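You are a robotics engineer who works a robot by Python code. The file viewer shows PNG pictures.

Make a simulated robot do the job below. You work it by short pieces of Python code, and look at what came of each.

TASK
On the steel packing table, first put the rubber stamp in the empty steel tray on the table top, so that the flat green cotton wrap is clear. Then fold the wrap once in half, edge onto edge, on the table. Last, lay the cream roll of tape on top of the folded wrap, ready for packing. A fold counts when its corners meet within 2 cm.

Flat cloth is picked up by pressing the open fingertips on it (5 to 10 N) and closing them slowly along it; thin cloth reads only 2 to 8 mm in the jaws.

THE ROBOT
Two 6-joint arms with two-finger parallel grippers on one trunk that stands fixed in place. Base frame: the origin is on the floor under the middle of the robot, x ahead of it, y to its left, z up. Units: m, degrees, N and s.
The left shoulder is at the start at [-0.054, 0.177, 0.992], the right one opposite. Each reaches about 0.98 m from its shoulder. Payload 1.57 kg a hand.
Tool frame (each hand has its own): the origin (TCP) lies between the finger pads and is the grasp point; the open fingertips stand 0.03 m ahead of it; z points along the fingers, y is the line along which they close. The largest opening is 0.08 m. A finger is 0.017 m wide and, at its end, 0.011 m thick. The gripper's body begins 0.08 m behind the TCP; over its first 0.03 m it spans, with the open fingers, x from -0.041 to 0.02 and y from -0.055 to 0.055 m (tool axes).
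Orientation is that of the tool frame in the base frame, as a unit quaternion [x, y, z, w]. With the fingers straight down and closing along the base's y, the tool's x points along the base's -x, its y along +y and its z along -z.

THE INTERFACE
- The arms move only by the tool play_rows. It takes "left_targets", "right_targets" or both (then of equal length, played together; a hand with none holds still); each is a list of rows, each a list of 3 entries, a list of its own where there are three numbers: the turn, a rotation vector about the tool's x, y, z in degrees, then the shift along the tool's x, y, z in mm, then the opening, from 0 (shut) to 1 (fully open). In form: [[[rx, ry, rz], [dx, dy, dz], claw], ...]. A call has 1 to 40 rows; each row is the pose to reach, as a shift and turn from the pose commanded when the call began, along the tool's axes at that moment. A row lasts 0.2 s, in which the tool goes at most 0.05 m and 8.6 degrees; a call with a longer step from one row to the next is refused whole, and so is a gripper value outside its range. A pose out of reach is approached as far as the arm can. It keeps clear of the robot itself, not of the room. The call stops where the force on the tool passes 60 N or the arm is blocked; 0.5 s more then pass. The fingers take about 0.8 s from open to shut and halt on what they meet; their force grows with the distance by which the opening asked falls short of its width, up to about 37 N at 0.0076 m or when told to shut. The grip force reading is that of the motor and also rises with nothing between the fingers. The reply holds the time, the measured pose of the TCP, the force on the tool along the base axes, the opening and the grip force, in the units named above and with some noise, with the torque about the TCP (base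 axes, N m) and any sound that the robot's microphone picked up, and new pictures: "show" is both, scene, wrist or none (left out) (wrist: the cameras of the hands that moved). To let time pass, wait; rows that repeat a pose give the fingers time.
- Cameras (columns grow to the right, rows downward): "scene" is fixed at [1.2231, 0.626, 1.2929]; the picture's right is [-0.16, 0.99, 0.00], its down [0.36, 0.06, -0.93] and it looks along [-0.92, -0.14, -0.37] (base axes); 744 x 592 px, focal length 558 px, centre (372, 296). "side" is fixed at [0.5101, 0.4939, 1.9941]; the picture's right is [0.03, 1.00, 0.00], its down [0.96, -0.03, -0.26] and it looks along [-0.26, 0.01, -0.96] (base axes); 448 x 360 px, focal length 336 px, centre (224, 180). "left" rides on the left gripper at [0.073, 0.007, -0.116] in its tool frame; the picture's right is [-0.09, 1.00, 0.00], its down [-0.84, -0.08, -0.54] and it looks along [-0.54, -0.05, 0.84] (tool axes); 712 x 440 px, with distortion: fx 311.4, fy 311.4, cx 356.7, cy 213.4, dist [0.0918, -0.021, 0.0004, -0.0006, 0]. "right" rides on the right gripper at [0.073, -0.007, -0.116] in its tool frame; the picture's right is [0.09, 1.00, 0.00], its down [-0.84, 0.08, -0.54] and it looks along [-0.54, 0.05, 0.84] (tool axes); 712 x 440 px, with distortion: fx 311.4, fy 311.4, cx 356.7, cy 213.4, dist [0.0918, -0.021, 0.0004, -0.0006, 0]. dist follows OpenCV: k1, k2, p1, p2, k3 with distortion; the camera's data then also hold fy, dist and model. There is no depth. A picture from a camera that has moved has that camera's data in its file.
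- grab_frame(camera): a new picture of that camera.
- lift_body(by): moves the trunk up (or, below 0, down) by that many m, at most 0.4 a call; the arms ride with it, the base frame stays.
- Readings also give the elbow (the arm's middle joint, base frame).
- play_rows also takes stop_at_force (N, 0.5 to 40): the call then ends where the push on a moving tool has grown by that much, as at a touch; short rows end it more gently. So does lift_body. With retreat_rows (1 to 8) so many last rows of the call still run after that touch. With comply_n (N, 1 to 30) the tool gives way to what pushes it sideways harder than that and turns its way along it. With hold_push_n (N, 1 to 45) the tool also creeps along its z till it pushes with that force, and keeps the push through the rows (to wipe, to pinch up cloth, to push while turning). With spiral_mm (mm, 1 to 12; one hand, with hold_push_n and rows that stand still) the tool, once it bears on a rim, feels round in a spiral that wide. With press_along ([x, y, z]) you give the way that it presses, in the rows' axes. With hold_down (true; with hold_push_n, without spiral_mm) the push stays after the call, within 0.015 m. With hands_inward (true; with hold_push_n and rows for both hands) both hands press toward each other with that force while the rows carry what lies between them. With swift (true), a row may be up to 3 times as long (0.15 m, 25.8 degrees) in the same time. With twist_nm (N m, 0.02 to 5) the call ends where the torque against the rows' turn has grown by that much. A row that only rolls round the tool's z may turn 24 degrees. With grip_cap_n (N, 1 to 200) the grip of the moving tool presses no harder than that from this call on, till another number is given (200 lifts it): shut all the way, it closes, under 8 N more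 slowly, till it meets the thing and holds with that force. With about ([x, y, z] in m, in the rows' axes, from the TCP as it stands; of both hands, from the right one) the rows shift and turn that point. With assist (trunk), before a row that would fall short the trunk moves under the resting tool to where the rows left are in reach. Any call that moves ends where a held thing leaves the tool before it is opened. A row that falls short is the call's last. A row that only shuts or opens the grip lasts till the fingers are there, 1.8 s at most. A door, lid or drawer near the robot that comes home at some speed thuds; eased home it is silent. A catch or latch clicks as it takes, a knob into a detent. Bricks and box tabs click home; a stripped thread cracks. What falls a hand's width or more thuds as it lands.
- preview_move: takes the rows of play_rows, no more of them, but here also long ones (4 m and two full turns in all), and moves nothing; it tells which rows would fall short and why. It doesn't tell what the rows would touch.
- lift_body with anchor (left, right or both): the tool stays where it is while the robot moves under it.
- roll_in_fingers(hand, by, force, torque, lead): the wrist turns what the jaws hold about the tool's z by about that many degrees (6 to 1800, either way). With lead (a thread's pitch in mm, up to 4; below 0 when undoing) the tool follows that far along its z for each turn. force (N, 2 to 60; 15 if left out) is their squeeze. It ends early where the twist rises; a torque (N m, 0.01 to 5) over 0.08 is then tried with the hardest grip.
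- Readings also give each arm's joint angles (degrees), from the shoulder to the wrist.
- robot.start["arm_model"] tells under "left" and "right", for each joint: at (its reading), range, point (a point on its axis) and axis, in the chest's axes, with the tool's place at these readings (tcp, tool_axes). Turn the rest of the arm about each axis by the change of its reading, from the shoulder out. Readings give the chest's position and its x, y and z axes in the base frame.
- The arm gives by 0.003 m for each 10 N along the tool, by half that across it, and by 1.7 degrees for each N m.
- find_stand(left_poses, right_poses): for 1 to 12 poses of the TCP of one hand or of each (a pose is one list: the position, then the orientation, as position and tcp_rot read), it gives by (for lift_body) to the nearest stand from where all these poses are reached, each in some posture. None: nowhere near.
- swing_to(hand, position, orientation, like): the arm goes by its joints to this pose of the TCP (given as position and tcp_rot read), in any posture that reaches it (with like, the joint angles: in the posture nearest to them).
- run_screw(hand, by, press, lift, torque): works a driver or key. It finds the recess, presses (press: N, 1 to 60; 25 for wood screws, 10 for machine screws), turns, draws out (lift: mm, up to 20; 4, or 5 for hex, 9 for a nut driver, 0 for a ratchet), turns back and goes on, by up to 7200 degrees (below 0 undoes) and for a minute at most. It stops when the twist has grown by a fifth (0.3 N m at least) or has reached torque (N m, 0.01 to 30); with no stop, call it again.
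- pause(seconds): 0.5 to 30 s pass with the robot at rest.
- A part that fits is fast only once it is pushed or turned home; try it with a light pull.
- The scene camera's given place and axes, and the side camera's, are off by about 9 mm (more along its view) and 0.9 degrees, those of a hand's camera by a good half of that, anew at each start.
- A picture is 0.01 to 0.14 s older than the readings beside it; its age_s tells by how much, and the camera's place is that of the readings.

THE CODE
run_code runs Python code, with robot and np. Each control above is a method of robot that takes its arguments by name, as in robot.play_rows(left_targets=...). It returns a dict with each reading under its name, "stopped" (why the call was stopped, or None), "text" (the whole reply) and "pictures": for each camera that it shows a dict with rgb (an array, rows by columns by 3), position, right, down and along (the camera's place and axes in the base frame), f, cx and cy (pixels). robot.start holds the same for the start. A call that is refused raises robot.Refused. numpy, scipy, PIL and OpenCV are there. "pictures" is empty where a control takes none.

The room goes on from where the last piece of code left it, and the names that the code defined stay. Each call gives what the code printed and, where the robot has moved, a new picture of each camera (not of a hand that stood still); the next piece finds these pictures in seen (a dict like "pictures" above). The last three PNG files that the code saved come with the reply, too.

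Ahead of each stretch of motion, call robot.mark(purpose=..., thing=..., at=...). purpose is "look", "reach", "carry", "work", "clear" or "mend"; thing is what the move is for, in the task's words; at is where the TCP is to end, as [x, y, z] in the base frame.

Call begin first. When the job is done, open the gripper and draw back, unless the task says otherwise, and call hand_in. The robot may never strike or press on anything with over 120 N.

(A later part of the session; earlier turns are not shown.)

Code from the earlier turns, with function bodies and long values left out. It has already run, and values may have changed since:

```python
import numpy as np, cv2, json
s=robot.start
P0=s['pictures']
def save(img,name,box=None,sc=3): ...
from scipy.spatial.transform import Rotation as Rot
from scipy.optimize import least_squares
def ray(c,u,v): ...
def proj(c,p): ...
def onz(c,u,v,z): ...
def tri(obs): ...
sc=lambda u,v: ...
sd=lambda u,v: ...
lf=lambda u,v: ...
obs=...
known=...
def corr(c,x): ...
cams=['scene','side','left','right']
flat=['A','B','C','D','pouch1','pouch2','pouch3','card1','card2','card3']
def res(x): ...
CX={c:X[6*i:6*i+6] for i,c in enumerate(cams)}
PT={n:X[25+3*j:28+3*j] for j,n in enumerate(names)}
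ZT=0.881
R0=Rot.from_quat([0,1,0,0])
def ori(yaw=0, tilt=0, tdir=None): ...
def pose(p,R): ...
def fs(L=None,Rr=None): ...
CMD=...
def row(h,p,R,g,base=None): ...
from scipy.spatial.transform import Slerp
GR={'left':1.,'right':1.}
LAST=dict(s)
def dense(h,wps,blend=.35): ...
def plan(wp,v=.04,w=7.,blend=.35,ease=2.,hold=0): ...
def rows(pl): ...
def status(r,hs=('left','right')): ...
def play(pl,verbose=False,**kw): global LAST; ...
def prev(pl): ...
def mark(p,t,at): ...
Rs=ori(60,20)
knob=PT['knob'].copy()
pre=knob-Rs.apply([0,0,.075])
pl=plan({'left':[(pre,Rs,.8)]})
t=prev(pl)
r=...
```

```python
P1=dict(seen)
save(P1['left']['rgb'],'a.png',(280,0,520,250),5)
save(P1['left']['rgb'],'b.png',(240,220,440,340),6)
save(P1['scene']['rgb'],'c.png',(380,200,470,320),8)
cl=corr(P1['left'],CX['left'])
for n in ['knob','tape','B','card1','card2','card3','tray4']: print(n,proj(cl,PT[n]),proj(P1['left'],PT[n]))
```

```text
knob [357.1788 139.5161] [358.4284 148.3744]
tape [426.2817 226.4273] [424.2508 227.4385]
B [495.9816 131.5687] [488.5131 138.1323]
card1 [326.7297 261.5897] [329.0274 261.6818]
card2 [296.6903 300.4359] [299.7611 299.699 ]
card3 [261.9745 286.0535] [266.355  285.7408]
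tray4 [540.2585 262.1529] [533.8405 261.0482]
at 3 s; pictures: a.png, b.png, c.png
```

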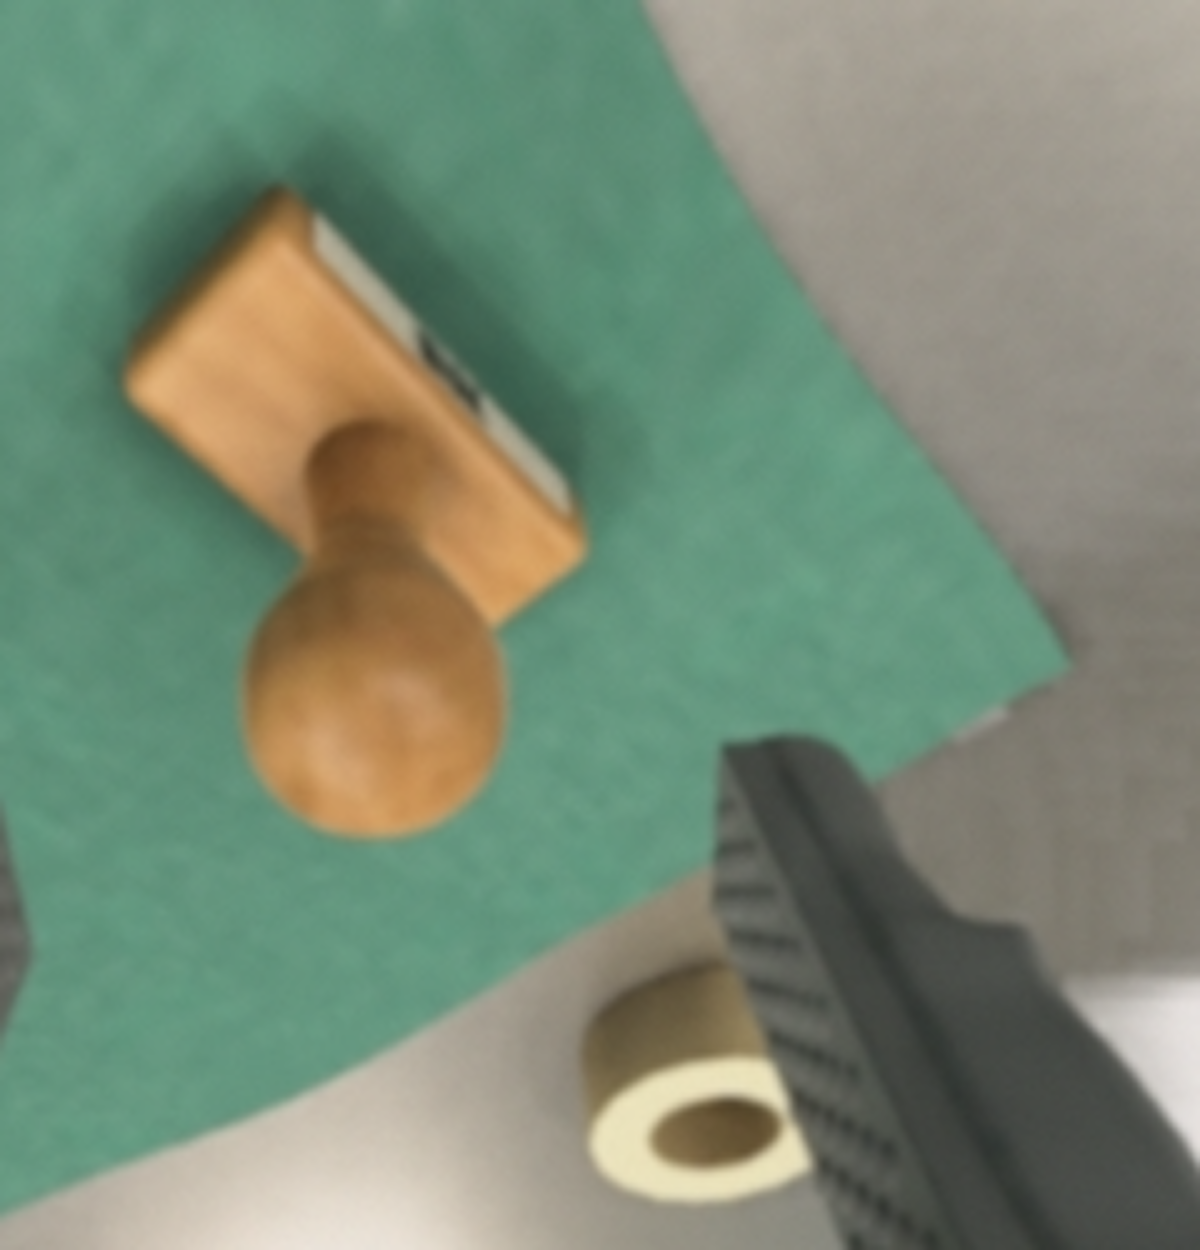

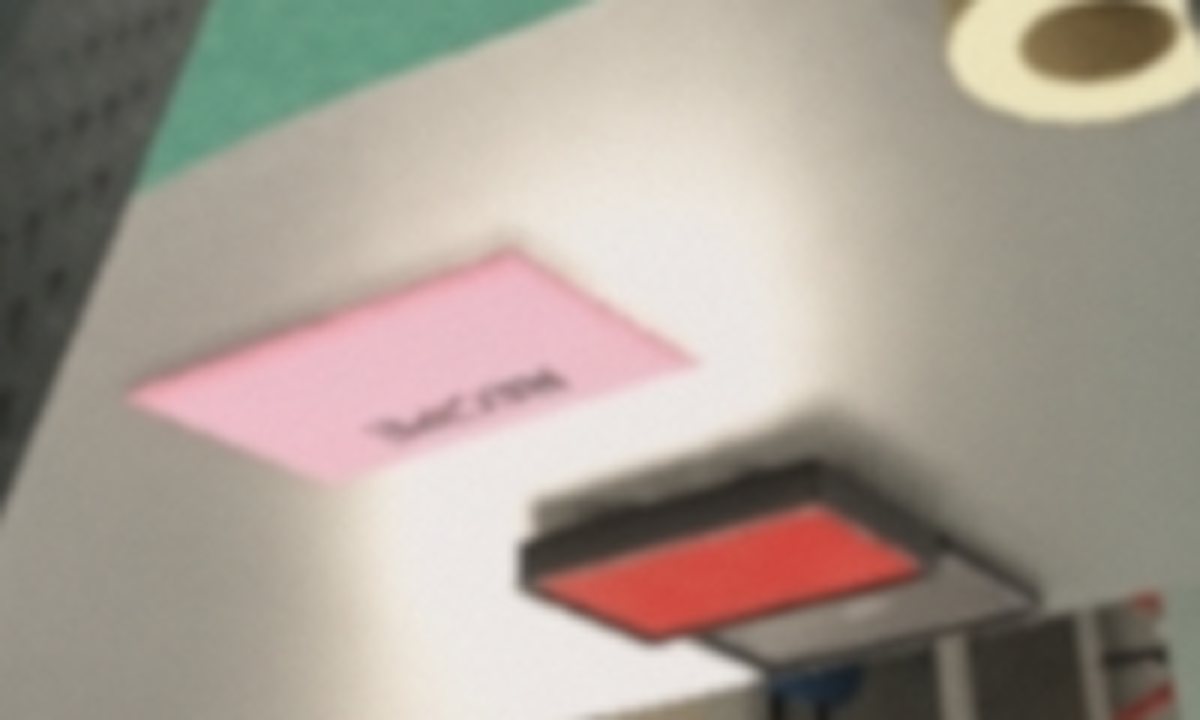

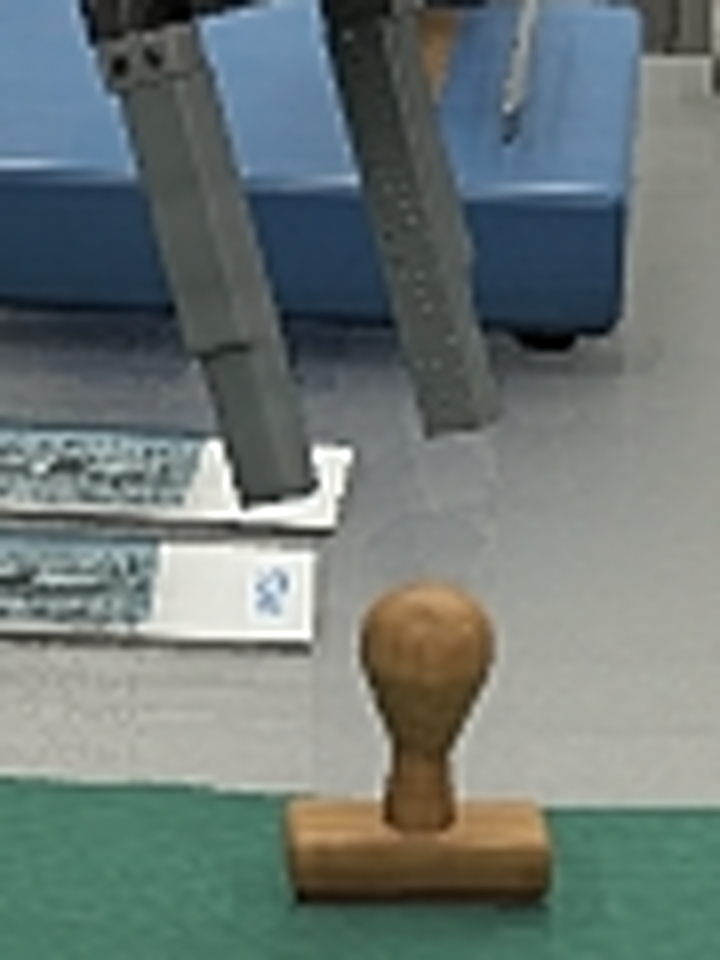

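```python
VIEW={c:(c,P0[c]) for c in cams}
VIEW['l1']=('left',P1['left'])
obs['knob']['l1']=(280+375/5,705/5)
obs['tape']['l1']=(280+715/5,1132/5)
obs['B']['l1']=(280+1073/5,664/5)
obs['card1']['l1']=(240+513/6,220+245/6)
obs['card2']['l1']=(240+328/6,220+488/6)
obs['card3']['l1']=(240+124/6,220+399/6)
obs['card4']={'l1':(240+703/6,220+362/6),'scene':sc(1074,438),'side':sd(903,879)};flat.append('card4')
def tipc(r,h,sg,dx=0,w=None):
    R=Rot.from_quat(r[h+'_tcp_rot']);w=r[h+'_gripper_width']
    return np.array(r[h+'_position'])+R.apply([dx,sg*(w/2+.0055),.03])
known+=[('scene',tipc(r,'left',-1),(380+279/8,200+497/8)),('scene',tipc(r,'left',1),(380+460/8,200+427/8))]
def corr(c,x):
    c=dict(c);M=np.array([c['right'],c['down'],c['along']]).T
    M2=M@Rot.from_rotvec(x[3:6]).as_matrix()
    c['position']=np.array(c['position'])+M@x[:3]
    c['right'],c['down'],c['along']=M2.T
    if len(x)>6:
        c['f']=c['f']*(1+x[6])
        if 'fy' in c: c['fy']=c['fy']*(1+x[6])
    return c
def BA(fsig=.01,show=True):
    global CX,PT,ZT
    names=list(obs)
    def res(x):
        cx={c:x[7*i:7*i+7] for i,c in enumerate(cams)}
        cc={v:corr(p,cx[c]) for v,(c,p) in VIEW.items()}
        r=[]
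        for i,c in enumerate(cams):
            k=1 if i<2 else .6
            r+=list(cx[c][:3]/(np.array([.005,.005,.008])*k))+list(cx[c][3:6]/(np.radians(.55)*k))+[cx[c][6]/fsig]
        zt=x[28]
        for j,n in enumerate(names):
            p=x[29+3*j:32+3*j]
            for c,uv in obs[n].items():
                r+=list((proj(cc[c],p)-uv)/(2. if n.startswith('tray') or n=='knob' else .7))
            if n in flat: r.append((p[2]-zt)/.001)
        for c,p,uv in known: r+=list((proj(cc[c],p)-uv)/.7)
        return np.array(r)
    x0=np.r_[np.zeros(28),.88,np.concatenate([tri([(VIEW[c][1],uv) for c,uv in obs[n].items()])[0] for n in names])]
    f=least_squares(res,x0,x_scale=.01);X=f.x
    CX={c:X[7*i:7*i+7] for i,c in enumerate(cams)};ZT=X[28]
    PT={n:X[29+3*j:32+3*j] for j,n in enumerate(names)}
    print(f.cost,CX,ZT)
    if show:
        for n in names: print(n,PT[n],[np.round(proj(corr(VIEW[c][1],CX[VIEW[c][0]]),PT[n])-uv,1).tolist() for c,uv in obs[n].items()])
BA(1e-5,False);print(PT['knob'],PT['B'])
BA()
```

```text
22.664464899976238 {'scene': array([ 0.0044, -0.0006,  0.0016,  0.0037,  0.0004, -0.0065, -0.    ]), 'side': array([ 0.0014,  0.0015, -0.    ,  0.0033,  0.0098,  0.0077, -0.    ]), 'left': array([ 0.0018,  0.0017,  0.0166, -0.0031,  0.0022, -0.0045,  0.    ]), 'right': array([-0.0027,  0.0026,  0.0077, -0.0044, -0.0062,  0.0014,  0.    ])} 0.8809736499328309
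[0.2259 0.5911 0.9413] [0.1579 0.6936 0.8816]
19.87282487029872 {'scene': array([ 0.0048, -0.0005,  0.0033,  0.0038, -0.0001, -0.0062, -0.0017]), 'side': array([ 0.0018,  0.0016,  0.0004,  0.0035,  0.0093,  0.0076, -0.0002]), 'left': array([ 0.0011,  0.0009,  0.0115, -0.0049,  0.0031, -0.0046,  0.0143]), 'right': array([-0.0023,  0.0022,  0.0065, -0.0038, -0.0052,  0.0012,  0.0086])} 0.8807723830554183
A [0.1747 0.3339 0.8806] [[-0.0, -0.3], [0.1, 0.2]]
B [0.1576 0.6931 0.8814] [[-0.1, 0.0], [-0.2, -0.3], [0.4, -0.5], [-0.5, -0.2]]
C [0.5204 0.7148 0.881 ] [[-0.0, 0.1], [-0.1, -0.0], [0.1, -0.1]]
D [0.5341 0.3558 0.8799] [[0.2, -0.5], [-0.1, -0.4], [0.2, 0.4], [-0.1, 0.1]]
knob [0.226  0.5905 0.9406] [[-0.1, -0.2], [0.1, 0.7], [-0.2, -0.2], [0.1, 0.1]]
tape [0.2513 0.7532 0.9027] [[0.6, 0.3], [0.1, -0.2], [-0.8, 0.5], [0.6, 0.1]]
pouch1 [0.0622 0.5521 0.8811] [[-0.3, 0.3], [0.6, -0.0], [-0.1, -0.1]]
pouch2 [0.0753 0.3531 0.8806] [[-0.4, -0.4], [-0.2, 0.2], [0.3, -0.1]]
pouch3 [-0.0051  0.348   0.8808] [[0.3, 0.3], [-0.0, -0.6], [-0.1, 0.2]]
card1 [0.4071 0.7814 0.8803] [[-0.3, -0.0], [0.1, -0.0], [0.1, 0.4]]
card2 [0.5343 0.8559 0.8813] [[0.1, -0.0], [-0.1, 0.3], [0.1, -0.4]]
card3 [0.5337 0.781  0.8809] [[0.0, -0.1], [0.2, 0.0], [-0.1, -0.2]]
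tray1 [-0.06    0.812   0.9155] [[-0.1, 0.0], [0.2, -0.0]]
tray2 [-0.1145  0.9571  0.9133] [[-0.3, 0.1], [0.4, 0.0]]
tray3 [0.112  1.0322 0.9136] [[0.1, -0.0], [-0.2, -0.0]]
tray4 [0.1707 0.8794 0.9154] [[0.9, -0.2], [-1.6, 0.0]]
card4 [0.4073 0.8577 0.8807] [[0.1, 0.1], [-0.1, 0.1], [-0.1, 0.1]]
at 3 s; pictures: none, as the robot has not moved
```

```python
knob=PT['knob'].copy()
g=knob+[0,0,.001]
mark('reach','rubber stamp',g)
pl=plan({'left':[(g,Rs,.7)]},v=.025)
pl['left']+=[(g,Rs,.7),(g,Rs,0.)]
r=play(pl,grip_cap_n=20,verbose=True)
```

```text
time: 6.3
left_position: [0.2299, 0.5908, 0.9423]
left_tcp_rot: [-0.491, 0.854, 0.087, 0.151]
left_contact_force: [0.6, 0.7, -0.4]
left_mean force: [0.01, -0.06, -0.06]
left_torque: [-0.05, 0.01, 0.0]
left_gripper_width: 0.0297
left_finger_force: 17.9
left_joint angles: [57.7, 5.8, 0.0, 118.8, 6.1, 65.7, 2.1]
left_elbow: [0.0099, 0.209, 1.328]
right_position: [0.5404, 0.0993, 1.1072]
right_tcp_rot: [0.0, 1.0, 0.0, 0.0]
right_contact_force: [-0.4, 0.7, 0.8]
right_mean force: [-0.05, -0.18, -0.05]
right_torque: [0.0, -0.02, 0.0]
right_gripper_width: 0.08
right_finger_force: 0.0
right_joint angles: [-27.1, 44.0, 0.0, 57.9, -3.7, 82.7, 27.3]
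right_elbow: [0.1923, -0.067, 1.2052]
left joints allow a turn about the tool's z of: [170.0, -170.0]
trunk travel left (down, up): [-0.275, 0.053]
chest position: [-0.0835, -0.0001, 0.9972]
chest axes: [[0.9899, 0.0, -0.1418], [0.0, 1.0, 0.0], [0.1418, 0.0, 0.9899]]
t 6.3 stopped None
left [0.2299 0.5908 0.9423] cmd [0.226  0.5905 0.9416] dR [ 0.1 -0.1  0.2] F [0.6, 0.7, -0.4] w 0.0297 gf 17.9 j [57.7, 5.8, 0.0, 118.8, 6.1, 65.7, 2.1]
at 6 s; pictures: scene, left, side
```

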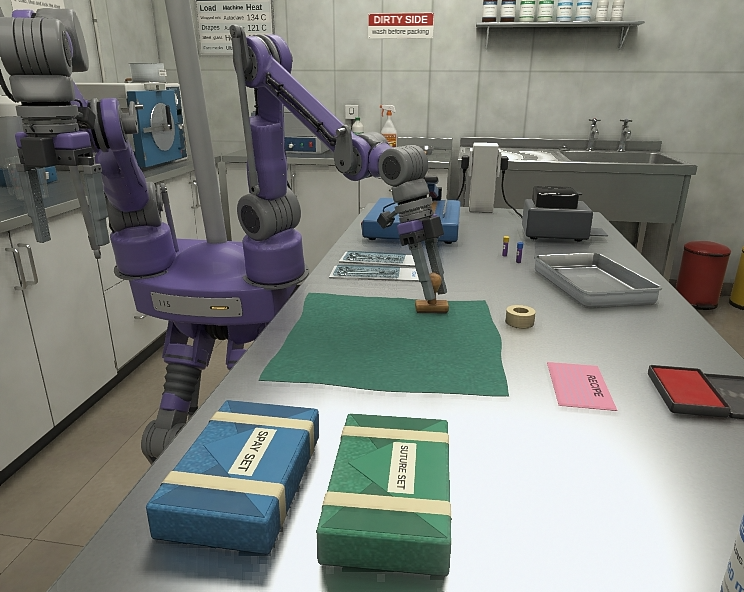

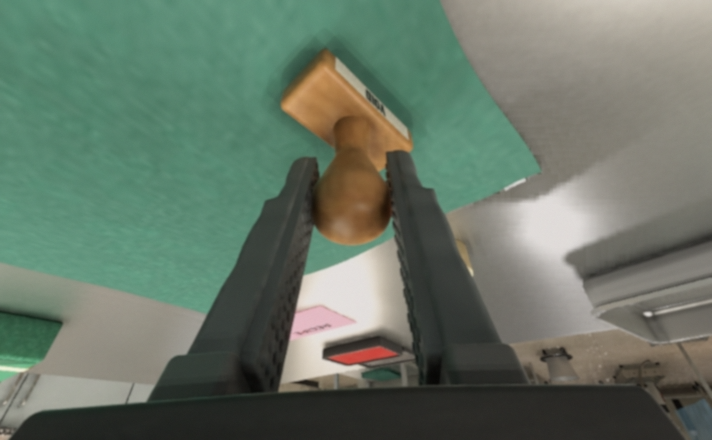

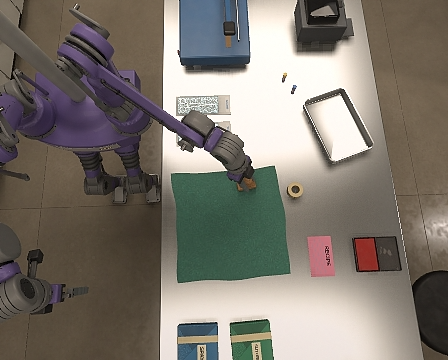

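```python
P2=dict(seen)
tc=np.mean([PT['tray%d'%i] for i in (1,2,3,4)],0);print(tc)
Rt=ori(82,20)
tgt=np.array([tc[0],tc[1]-.002,.956])
pl=plan({'left':[(g+[-.005,.01,.085],Rs,0),([tgt[0]+.005,tgt[1]-.01,1.03],Rt,0),(tgt,Rt,0)]},v=.035,blend=.3)
t=prev(pl)
print(np.array([q[0] for q in pl['left']]))
if 'every row' in t:
    mark('carry','rubber stamp',[tgt[0],tgt[1],.942])
    r=play(pl)
```

```text
[0.027  0.9202 0.9144]
17 rows: every row is in reach
[[0.2254 0.5917 0.9525]
 [0.2241 0.5943 0.9743]
 [0.2214 0.5994 1.0065]
 [0.2064 0.6242 1.0207]
 [0.1893 0.652  1.0255]
 [0.1721 0.68   1.0273]
 [0.1549 0.7081 1.0278]
 [0.1376 0.7362 1.0281]
 [0.1204 0.7643 1.0284]
 [0.1031 0.7924 1.0287]
 [0.0859 0.8205 1.029 ]
 [0.0686 0.8486 1.0284]
 [0.0515 0.8766 1.0258]
 [0.035  0.9037 1.0176]
 [0.0292 0.9138 0.9886]
 [0.0278 0.9167 0.9669]
 [0.027  0.9182 0.956 ]]
t 10.1 stopped None
left [0.0259 0.9187 0.9553] cmd [0.027  0.9182 0.956 ] dR [-0.1 -0.2  0.3] F [-0.1, -0.1, -0.5] w 0.0297 gf 18.2 j [86.1, 48.0, 0.0, 99.4, 9.7, 69.3, -4.8]
at 10 s; pictures: scene, left, side
```

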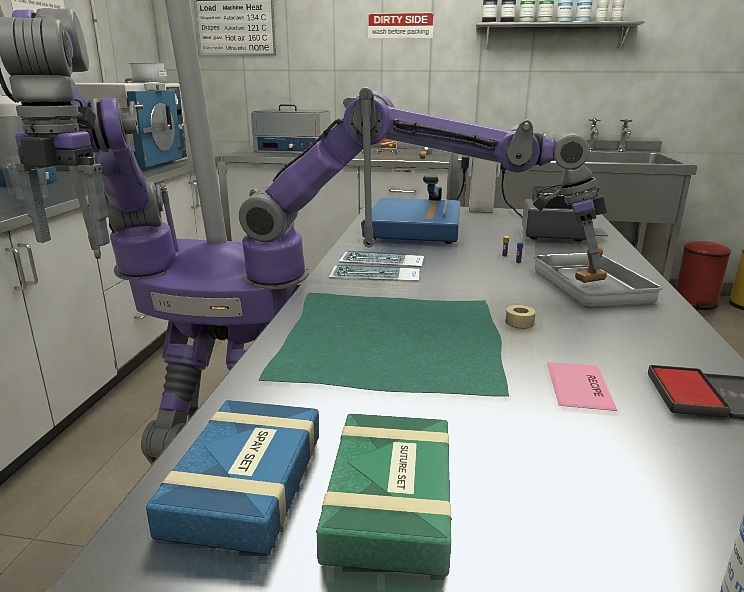

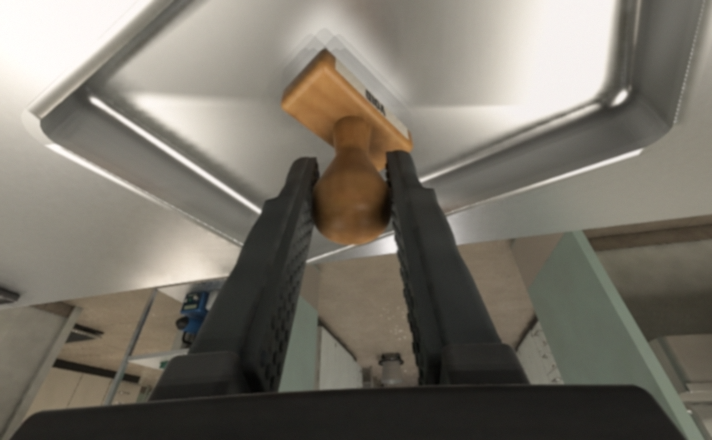

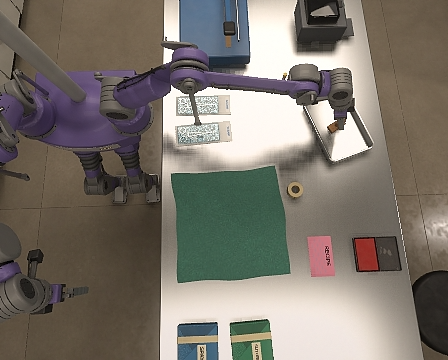

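```python
P3=dict(seen)
def C(P,n): return corr(P[n],CX[n])
print('rod end',tri([(C(P3,'scene'),(369,244)),(C(P3,'side'),(197,125))]),r['left_elbow'])
p0=CMD['left'][0]
pl={'left':[(p0+[0,0,-.003*i],Rt,0) for i in range(1,8)]}
r=play(pl,stop_at_force=2.5)
```

```text
rod end (array([0.0263, 0.4328, 0.9484]), [array([-1.,  0.]), array([ 0.7, -0.1])]) [-0.0017, 0.4307, 1.2167]
time: 11.7
left_position: [0.0274, 0.919, 0.945]
left_tcp_rot: [-0.644, 0.745, 0.116, 0.132]
left_contact_force: [0.7, -0.4, 0.9]
left_torque: [0.0, 0.0, 0.0]
left_gripper_width: 0.0297
left_finger_force: 17.9
left_joint angles: [85.9, 48.8, 0.0, 100.8, 9.6, 69.3, -4.6]
left_elbow: [-0.0028, 0.4347, 1.214]
right_position: [0.5404, 0.0992, 1.1072]
right_tcp_rot: [0.0, 1.0, 0.0, 0.0]
right_contact_force: [-0.5, 0.2, 1.1]
right_torque: [-0.03, 0.02, -0.01]
right_gripper_width: 0.08
right_finger_force: 0.0
right_joint angles: [-27.1, 44.0, 0.0, 57.9, -3.7, 82.7, 27.3]
right_elbow: [0.1923, -0.067, 1.2052]
left joints allow a turn about the tool's z of: [160.0, -170.0]
trunk travel left (down, up): [-0.275, 0.053]
chest position: [-0.0835, -0.0002, 0.9971]
chest axes: [[0.9899, 0.0, -0.1418], [0.0, 1.0, 0.0001], [0.1418, -0.0001, 0.9899]]
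stopped in row 6 (left hand): the force on the tool changed by as much as was asked; the commanded pose now lies on the row's line, as far along as the tool got
t 11.7 stopped stopped in row 6 (left hand): the force on the tool changed by as much as was asked; the commanded pose now lies on the row's line, as far along as the tool got
left [0.0274 0.919  0.945 ] cmd [0.0274 0.919  0.945 ] dR [0. 0. 0.] F [0.7, -0.4, 0.9] w 0.0297 gf 17.9 j [85.9, 48.8, 0.0, 100.8, 9.6, 69.3, -4.6]
at 12 s; pictures: scene, left, side
```

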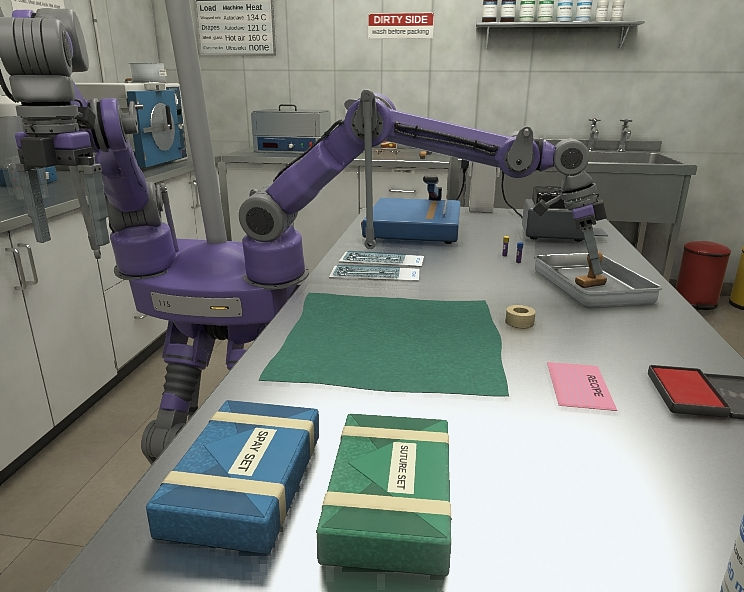

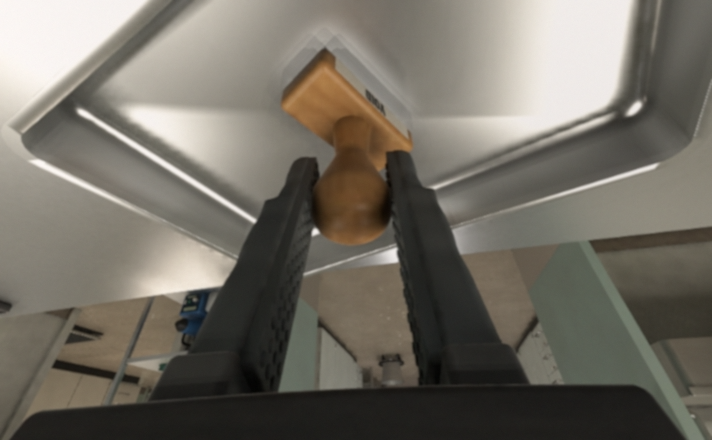

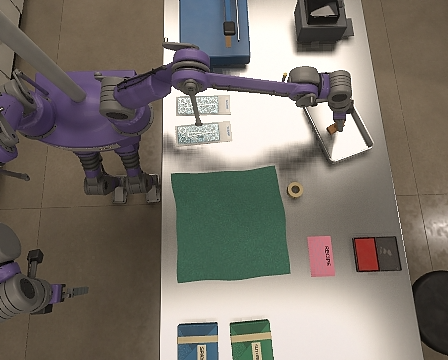

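```python
P4=dict(seen)
def ortho(c,x0,x1,y0,y1,res=.0005,z=None):
    z=ZT if z is None else z
    xs=np.arange(x0,x1,res);ys=np.arange(y0,y1,res)
    Xg,Yg=np.meshgrid(xs,ys,indexing='ij')
    d=np.stack([Xg,Yg,np.full_like(Xg,z)],-1)-c['position']
    zz=d@c['along'];x=d@c['right']/zz;y=d@c['down']/zz
    if 'dist' in c:
        k1,k2,p1,p2,k3=c['dist'];r2=x*x+y*y;bad=(r2>2.2)|(zz<0);k=1+k1*r2+k2*r2*r2
        x,y=x*k+2*p1*x*y+p2*(r2+2*x*x),y*k+p1*(r2+2*y*y)+2*p2*x*y
        x[bad]=99
    return cv2.remap(np.ascontiguousarray(c['rgb']),(c['cx']+c['f']*x-.5).astype('f4'),(c['cy']+c['f']*y-.5).astype('f4'),cv2.INTER_CUBIC)
def grid(im,x0,y0,res,step=.05):
    im=im.copy()
    for x in np.arange(np.ceil(x0/step)*step,x0+im.shape[0]*res,step):
        v=int(round((x-x0)/res));cv2.line(im,(0,v),(im.shape[1],v),(255,255,0),1);cv2.putText(im,'%.2f'%x,(2,v-2),0,.45,(255,0,0),1)
    for y in np.arange(np.ceil(y0/step)*step,y0+im.shape[1]*res,step):
        u=int(round((y-y0)/res));cv2.line(im,(u,0),(u,im.shape[0]),(255,255,0),1);cv2.putText(im,'%.2f'%y,(u+2,12),0,.45,(255,0,0),1)
    return im
save(grid(ortho(C(P4,'scene'),.12,.6,.28,.8),.12,.28,.0005),'a.png',sc=1)
save(ortho(C(P1,'left'),.12,.45,.5,.8,.0003),'b.png',sc=1)
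def edge_pts(c,along,rng,cross,n=1):
    # returns the green boundary across 'cross' for each station
    res=.0002
    if along=='y': im=ortho(c,cross[0],cross[1],rng[0],rng[1],res).transpose(1,0,2)
    else: im=ortho(c,rng[0],rng[1],cross[0],cross[1],res)
    im=cv2.GaussianBlur(im.astype('f4'),(1,15),0)
    gr=im[...,0]
    a=gr[:,:8].mean(1,keepdims=True);b=gr[:,-8:].mean(1,keepdims=True)
    gd=cv2.GaussianBlur(np.abs(np.gradient(gr,axis=1)),(9,1),0)
    k=gd.argmax(1);e=[]
    for i,kk in enumerate(k):
        j=np.arange(max(0,kk-5),min(gd.shape[1],kk+6));w=gd[i,j]**3;e.append((j*w).sum()/w.sum())
    return rng[0]+np.arange(len(e))*res,cross[0]+np.array(e)*res
im=np.full((900,1400,3),255,'u1')
for k,(c,al,rg,cr) in enumerate([(C(P1,'left'),'y',(.56,.69),(.15,.18)),(C(P0,'right'),'x',(.42,.53),(.34,.37)),(C(P0,'left'),'y',(.42,.58),(.15,.19))]):
    a,e=edge_pts(c,al,rg,cr);e=e-np.polyval(np.polyfit(a,e,1),a)
    for aa,ee in zip(a,e): cv2.circle(im,(int((aa-a[0])*8000),int(150+300*k+ee*1e5)),1,(0,0,0))
for u in range(0,1400,80): cv2.line(im,(u,0),(u,900),(200,200,255))
save(im,'c.png',sc=1)
```

```text
code13:34: RuntimeWarning: invalid value encountered in scalar divide
  j=np.arange(max(0,kk-5),min(gd.shape[1],kk+6));w=gd[i,j]**3;e.append((j*w).sum()/w.sum())
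Traceback (most recent call last):
  File "code13", line 39, in <module>
    for aa,ee in zip(a,e): cv2.circle(im,(int((aa-a[0])*8000),int(150+300*k+ee*1e5)),1,(0,0,0))
                                                              ~~~^^^^^^^^^^^^^^^^^^
ValueError: cannot convert float NaN to integer
at 12 s; pictures: a.png, b.png
```

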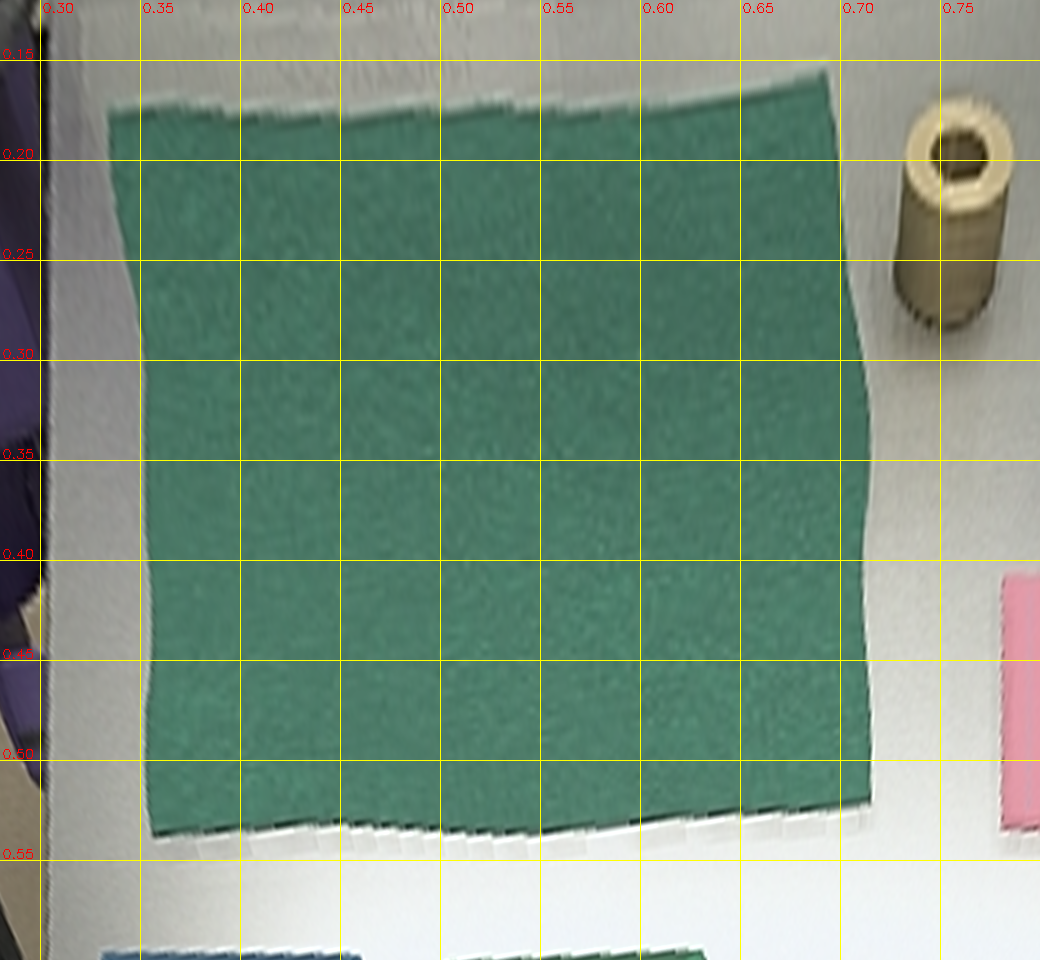

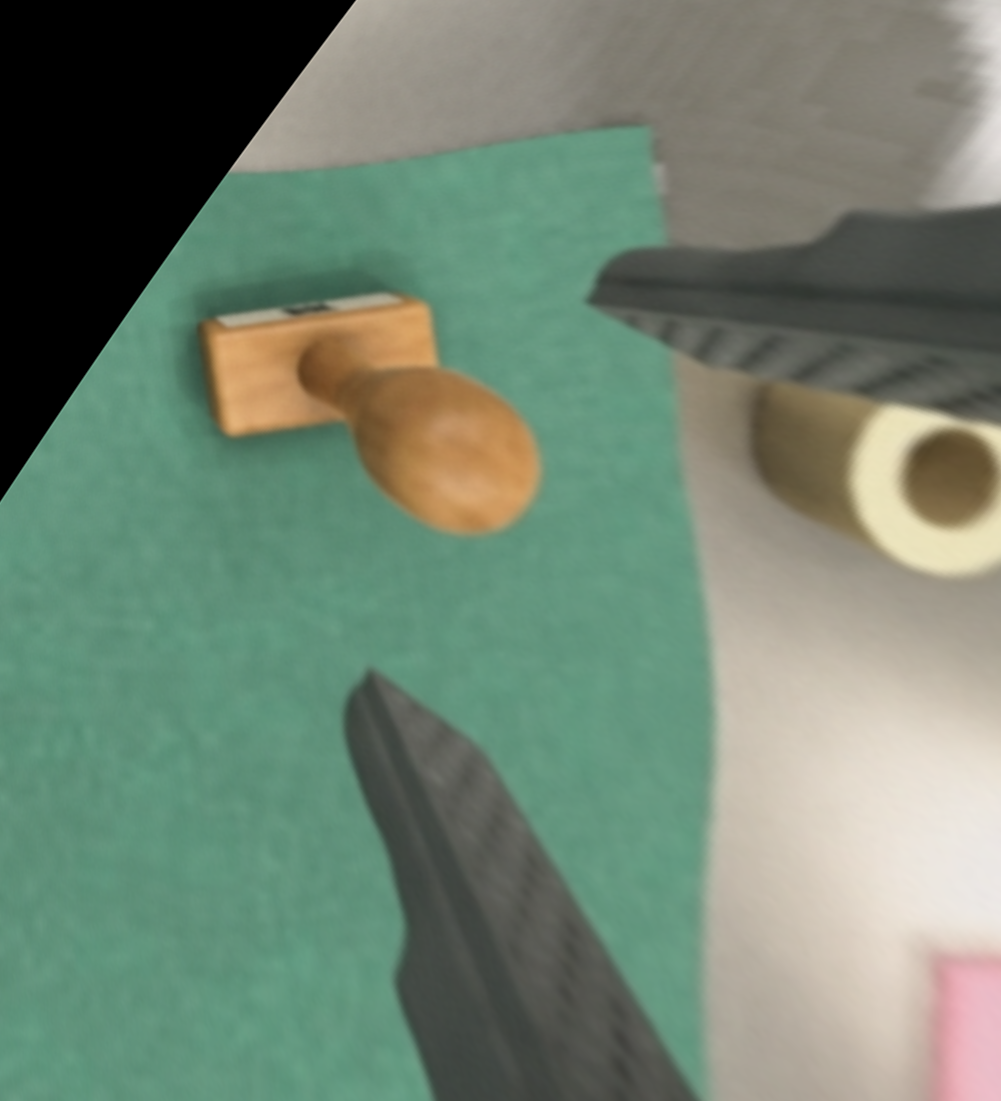

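```python
im=np.full((1200,1500,3),255,'u1')
for k,(c,al,rg,cr) in enumerate([(C(P1,'left'),'y',(.58,.69),(.15,.18)),(C(P0,'right'),'x',(.45,.53),(.34,.37)),(C(P0,'left'),'y',(.42,.60),(.16,.19)),(C(P1,'left'),'x',(.27,.44),(.695,.722))]):
    a,e=edge_pts(c,al,rg,cr);m=np.isfinite(e);a=a[m];e=e[m];e=e-np.polyval(np.polyfit(a,e,1),a)
    for aa,ee in zip(a,e): cv2.circle(im,(int((aa-a[0])*8000),int(150+300*k+ee*(1e5 if k<3 else 3e4))),1,(0,0,0))
for u in range(0,1500,80): cv2.line(im,(u,0),(u,1200),(200,200,255))
save(im,'c.png',sc=1)
```

```text
at 12 s; pictures: c.png
```

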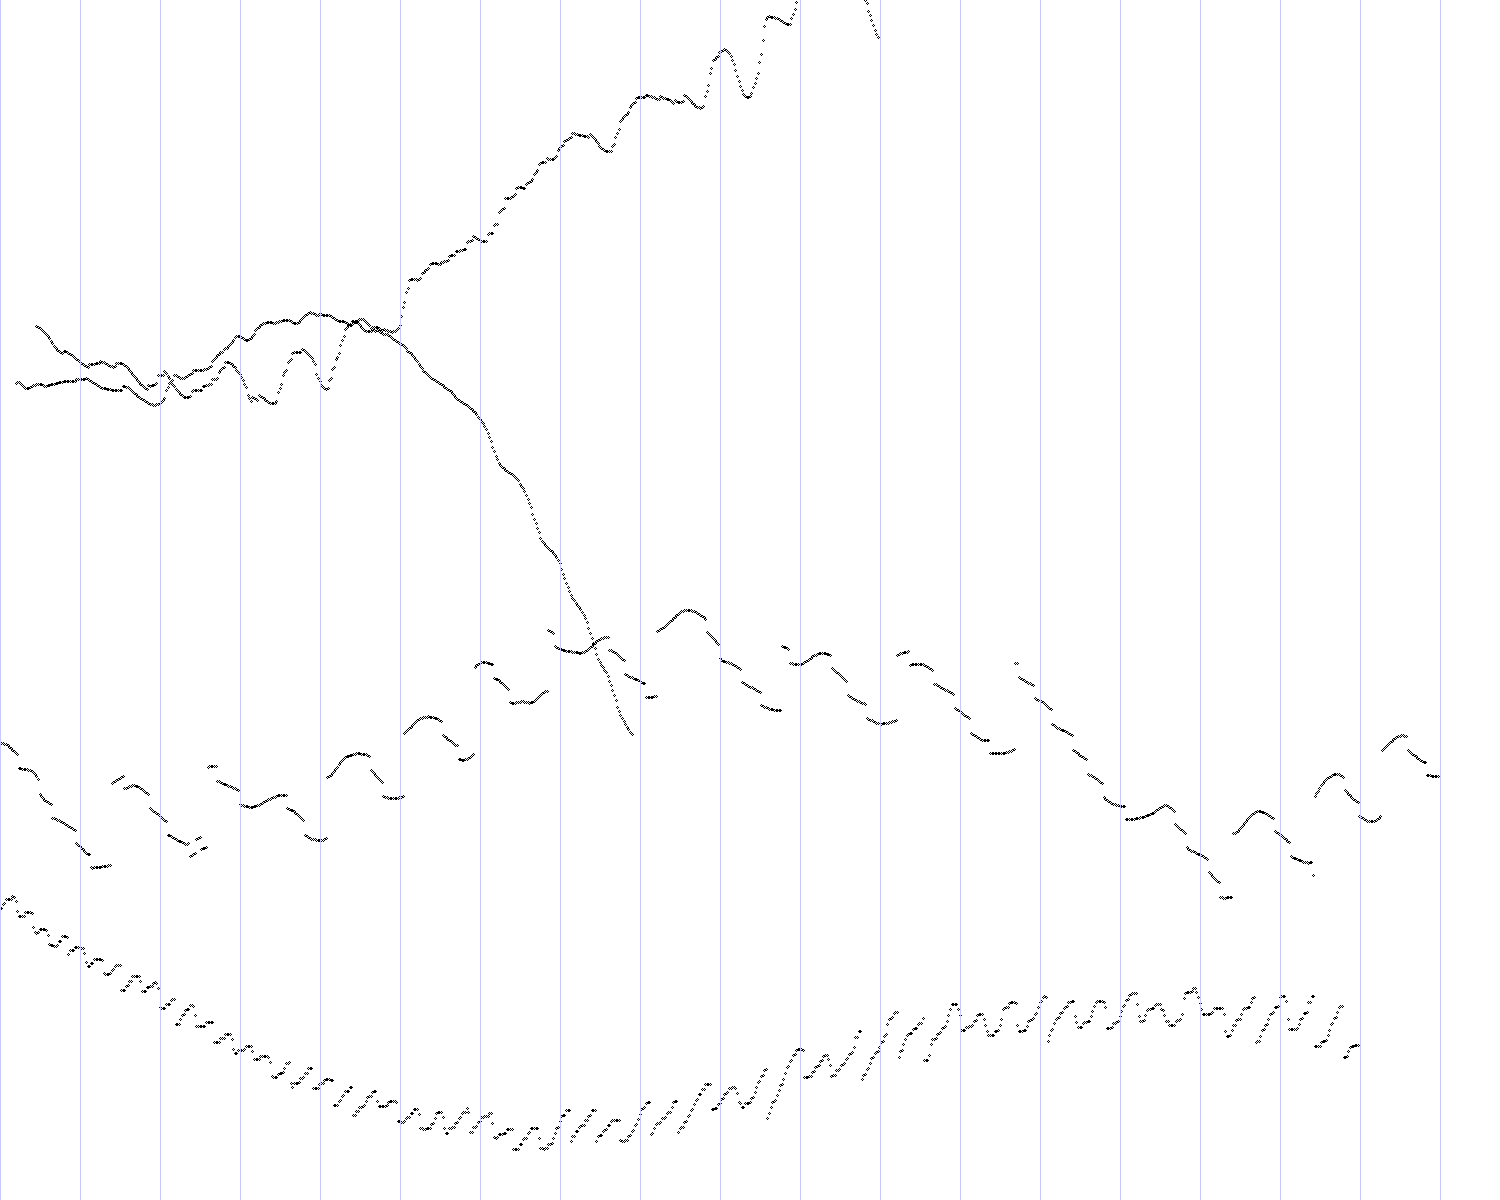

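```python
CT=np.array([.0085,0,.03])
Rc=ori(93,30)
def tcp(pt,R=None): return np.array(pt)-(R or Rc).apply(CT)
gA=np.array([.204,.355,ZT]);gB=np.array([.189,.681,ZT])
up=np.array([0,0,1.])
dirx=np.array([np.cos(np.radians(3.3)),np.sin(np.radians(3.3)),0])
seq=[(0,.035),(0,0),(.06,.07),(.13,.11),(.2,.07),(.27,.01),(.29,.01),(.30,.08)]
print(robot.preview_move(left_targets=[row('left',tcp(gB+dirx*a+up*b),Rc,.5) for a,b in seq],right_targets=[row('right',tcp(gA+dirx*a+up*b),Rc,.5) for a,b in seq])['text'])
p0=CMD['left'][0];back=-Rt.apply([0,0,1])
hB=tcp(gB+up*.035);hA=tcp(gA+up*.035)
GR['left']=.7
pl=plan({'left':[(p0+back*.04+up*.05,Rt,.7),(hB+[-.02,.03,.075],Rc,.575),(hB,Rc,.575)],
         'right':[([.42,.17,1.09],ori(35,10),.85),(hA+[.02,-.02,.07],Rc,.575),(hA,Rc,.575)]},v=.042,w=7.5,blend=.35)
prev(pl)
print(np.array([np.r_[a[0],b[0]] for a,b in zip(pl['left'],pl['right'])]))
```

```text
every row is in reach
17 rows: every row is in reach
[[0.0273 0.9181 0.9508 0.5324 0.104  1.1061]
 [0.027  0.9163 0.9625 0.5164 0.1134 1.1038]
 [0.0266 0.9136 0.9799 0.4924 0.1275 1.1003]
 [0.0263 0.9109 0.9974 0.4684 0.1416 1.0969]
 [0.028  0.9057 1.0127 0.4444 0.1563 1.0928]
 [0.0353 0.8935 1.0219 0.4206 0.1725 1.087 ]
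 [0.0465 0.8766 1.027  0.3969 0.1897 1.08  ]
 [0.0606 0.8563 1.0289 0.3735 0.2077 1.0721]
 [0.0768 0.8333 1.0285 0.3502 0.2262 1.0636]
 [0.0939 0.8094 1.0271 0.327  0.2448 1.0548]
 [0.111  0.7854 1.0257 0.3038 0.2635 1.046 ]
 [0.1281 0.7613 1.0241 0.2805 0.2822 1.037 ]
 [0.1458 0.7364 1.0204 0.2567 0.3015 1.0261]
 [0.1649 0.7094 1.0113 0.2314 0.3222 1.0101]
 [0.1796 0.688  0.9826 0.2142 0.3376 0.9801]
 [0.1861 0.6782 0.9582 0.2077 0.3441 0.9574]
 [0.1894 0.6734 0.946  0.2044 0.3474 0.946 ]]
at 12 s; pictures: scene, side
```

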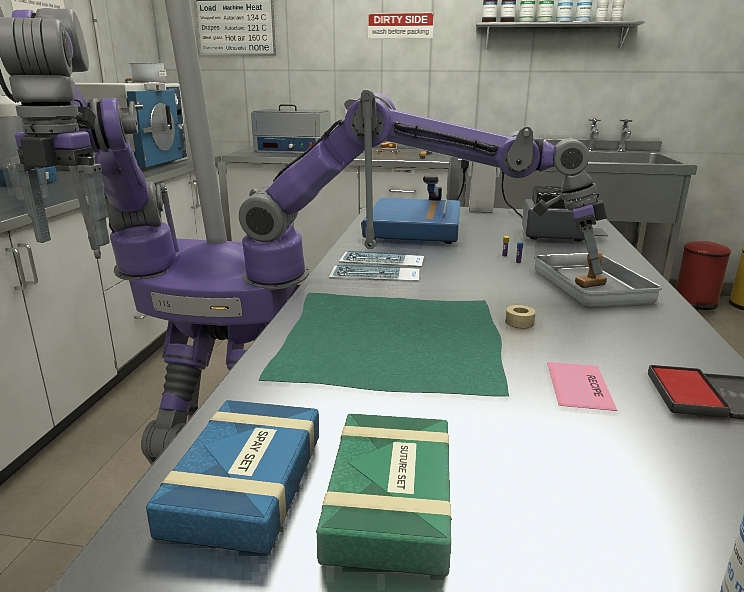

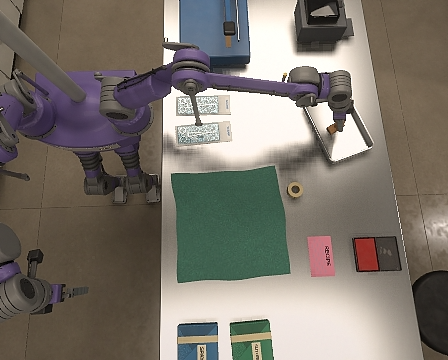

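```python
p1=p0+back*.04+up*.035
mark('clear','rubber stamp',p1)
pl=plan({'left':[(p1,Rt,.7)]},v=.035,ease=1)
pl['left']=[(p0,CMD['left'][1],.7)]+pl['left']
r=play(pl)
pl=plan({'left':[(hB+[-.02,.03,.095],Rc,.575),(hB,Rc,.575)],
         'right':[(hA+[.02,-.02,.08],Rc,.575),(hA,Rc,.575)]},v=.042,w=7.5,blend=.35)
print(np.array([np.r_[a[0],b[0]] for a,b in zip(pl['left'],pl['right'])]))
if 'every row' in prev(pl):
    mark('reach','green cotton wrap',tcp(gB))
    r=play(pl)
```

```text
t 13.3 stopped None
left [0.0262 0.9068 1.0152] cmd [0.0255 0.9055 1.0176] dR [ 0.   0.2 -0.3] F [0.2, 0.2, 0.5] w 0.0564 gf 0.1 j [86.8, 44.4, 0.0, 91.3, 9.9, 69.9, -5.0]
[[0.0292 0.9003 1.0182 0.5323 0.1051 1.1051]
 [0.0365 0.89   1.0194 0.5163 0.1167 1.101 ]
 [0.0474 0.8747 1.0211 0.4924 0.134  1.0949]
 [0.0582 0.8595 1.0229 0.4685 0.1512 1.0887]
 [0.0691 0.8442 1.0247 0.4446 0.1684 1.0826]
 [0.08   0.8289 1.0265 0.4207 0.1857 1.0764]
 [0.0909 0.8136 1.0282 0.3967 0.203  1.0703]
 [0.1018 0.7983 1.03   0.3728 0.2203 1.0641]
 [0.1127 0.7829 1.0318 0.3488 0.2376 1.058 ]
 [0.1237 0.7676 1.0335 0.3249 0.2549 1.0518]
 [0.1347 0.752  1.0344 0.3008 0.2723 1.0449]
 [0.1461 0.736  1.0338 0.2764 0.2901 1.0368]
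 [0.158  0.7192 1.0308 0.2514 0.3084 1.0265]
 [0.1715 0.7    1.0198 0.225  0.3282 1.0097]
 [0.1813 0.6855 0.9843 0.2125 0.3393 0.9783]
 [0.1867 0.6774 0.9588 0.2071 0.3447 0.9568]
 [0.1894 0.6734 0.946  0.2044 0.3474 0.946 ]]
17 rows: every row is in reach
t 17.2 stopped None
left [0.1914 0.675  0.9477] cmd [0.1894 0.6734 0.946 ] dR [-0.   0.3  0.1] F [-0.2, 0.1, 0.7] w 0.0459 gf 0.0 j [59.7, 12.4, 0.0, 119.3, -11.0, 61.6, 38.2]
right [0.2034 0.3493 0.945 ] cmd [0.2044 0.3474 0.946 ] dR [-0.   0.1 -0.2] F [-0.2, -0.3, -0.3] w 0.0461 gf 0.0 j [-59.9, 17.1, 0.0, 118.1, 10.8, 61.3, -38.2]
at 17 s; pictures: scene, right, left, side
```

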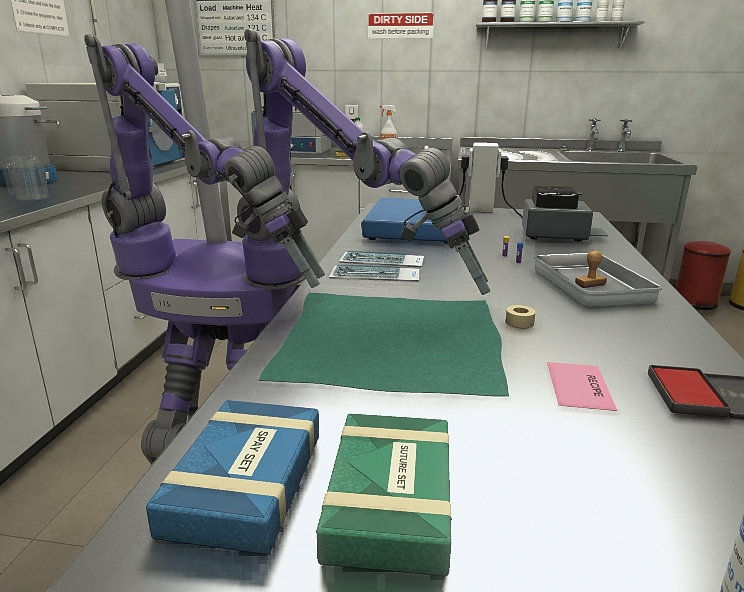

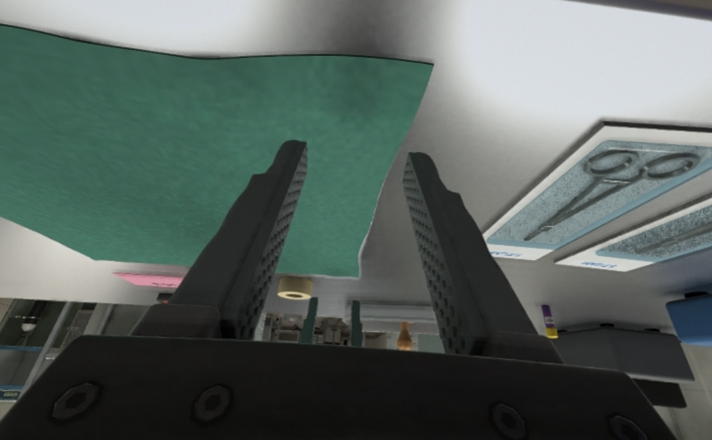

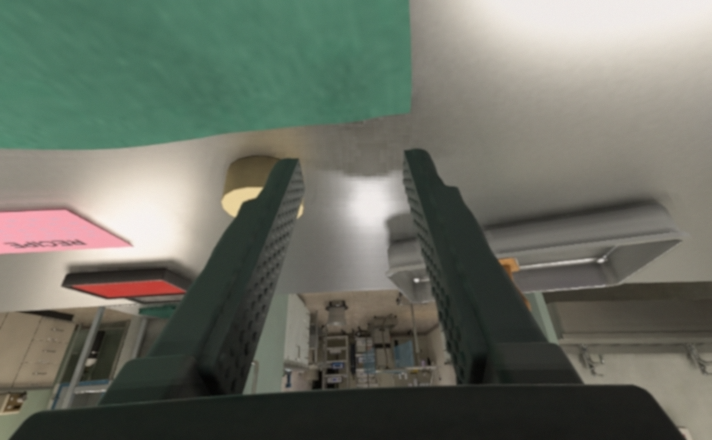

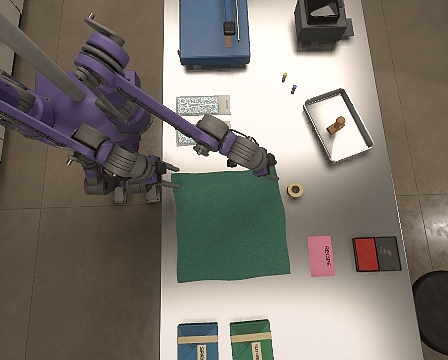

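```python
P5=dict(seen);r5=r
def tp(r,h,v): return np.array(r[h+'_position'])+Rot.from_quat(r[h+'_tcp_rot']).apply(v)
for h in ('left','right'):
    c=C(P5,h)
    print(h,[np.round(proj(c,tp(r,h,[.0085,sg*.023,.03])),1) for sg in (-1,1)],[np.round(proj(c,tp(r,h,[-.0085,sg*.023,.03])),1) for sg in (-1,1)])
    for n in ['A','B','C','tape','pouch1','pouch2','pouch3','card1','card4']: print(' ',n,np.round(proj(c,PT[n]),1))
save(P5['right']['rgb'],'a.png',(240,30,460,310),5)
save(P5['left']['rgb'],'b.png',(200,60,460,240),5)
save(P5['right']['rgb'],'c.png',(470,100,712,290),5)
```

```text
left [array([300.8, 163.9]), array([399.1, 155.9])] [array([307.2, 195.3]), array([399.4, 188.2])]
  A [348.4 733.4]
  B [409.3 114.7]
  C [-236.7  167.9]
  tape [265.1 209.5]
  pouch1 [-587.3 1176. ]
  pouch2 [ 84.8 776.3]
  pouch3 [-69.6 724.5]
  card1 [ 67.7 211. ]
  card4 [134.5 247.5]
right [array([316.1, 153. ]), array([410.6, 160.8])] [array([315.6, 184.3]), array([404.5, 191.3])]
  A [433.2  75. ]
  B [361.4 279.3]
  C [ 99.5 264.8]
  tape [297.3 298. ]
  pouch1 [463.9 253.3]
  pouch2 [602.2 127. ]
  pouch3 [760.  136.6]
  card1 [202.8 281.7]
  card4 [215.1 292.6]
at 17 s; pictures: a.png, b.png, c.png
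```

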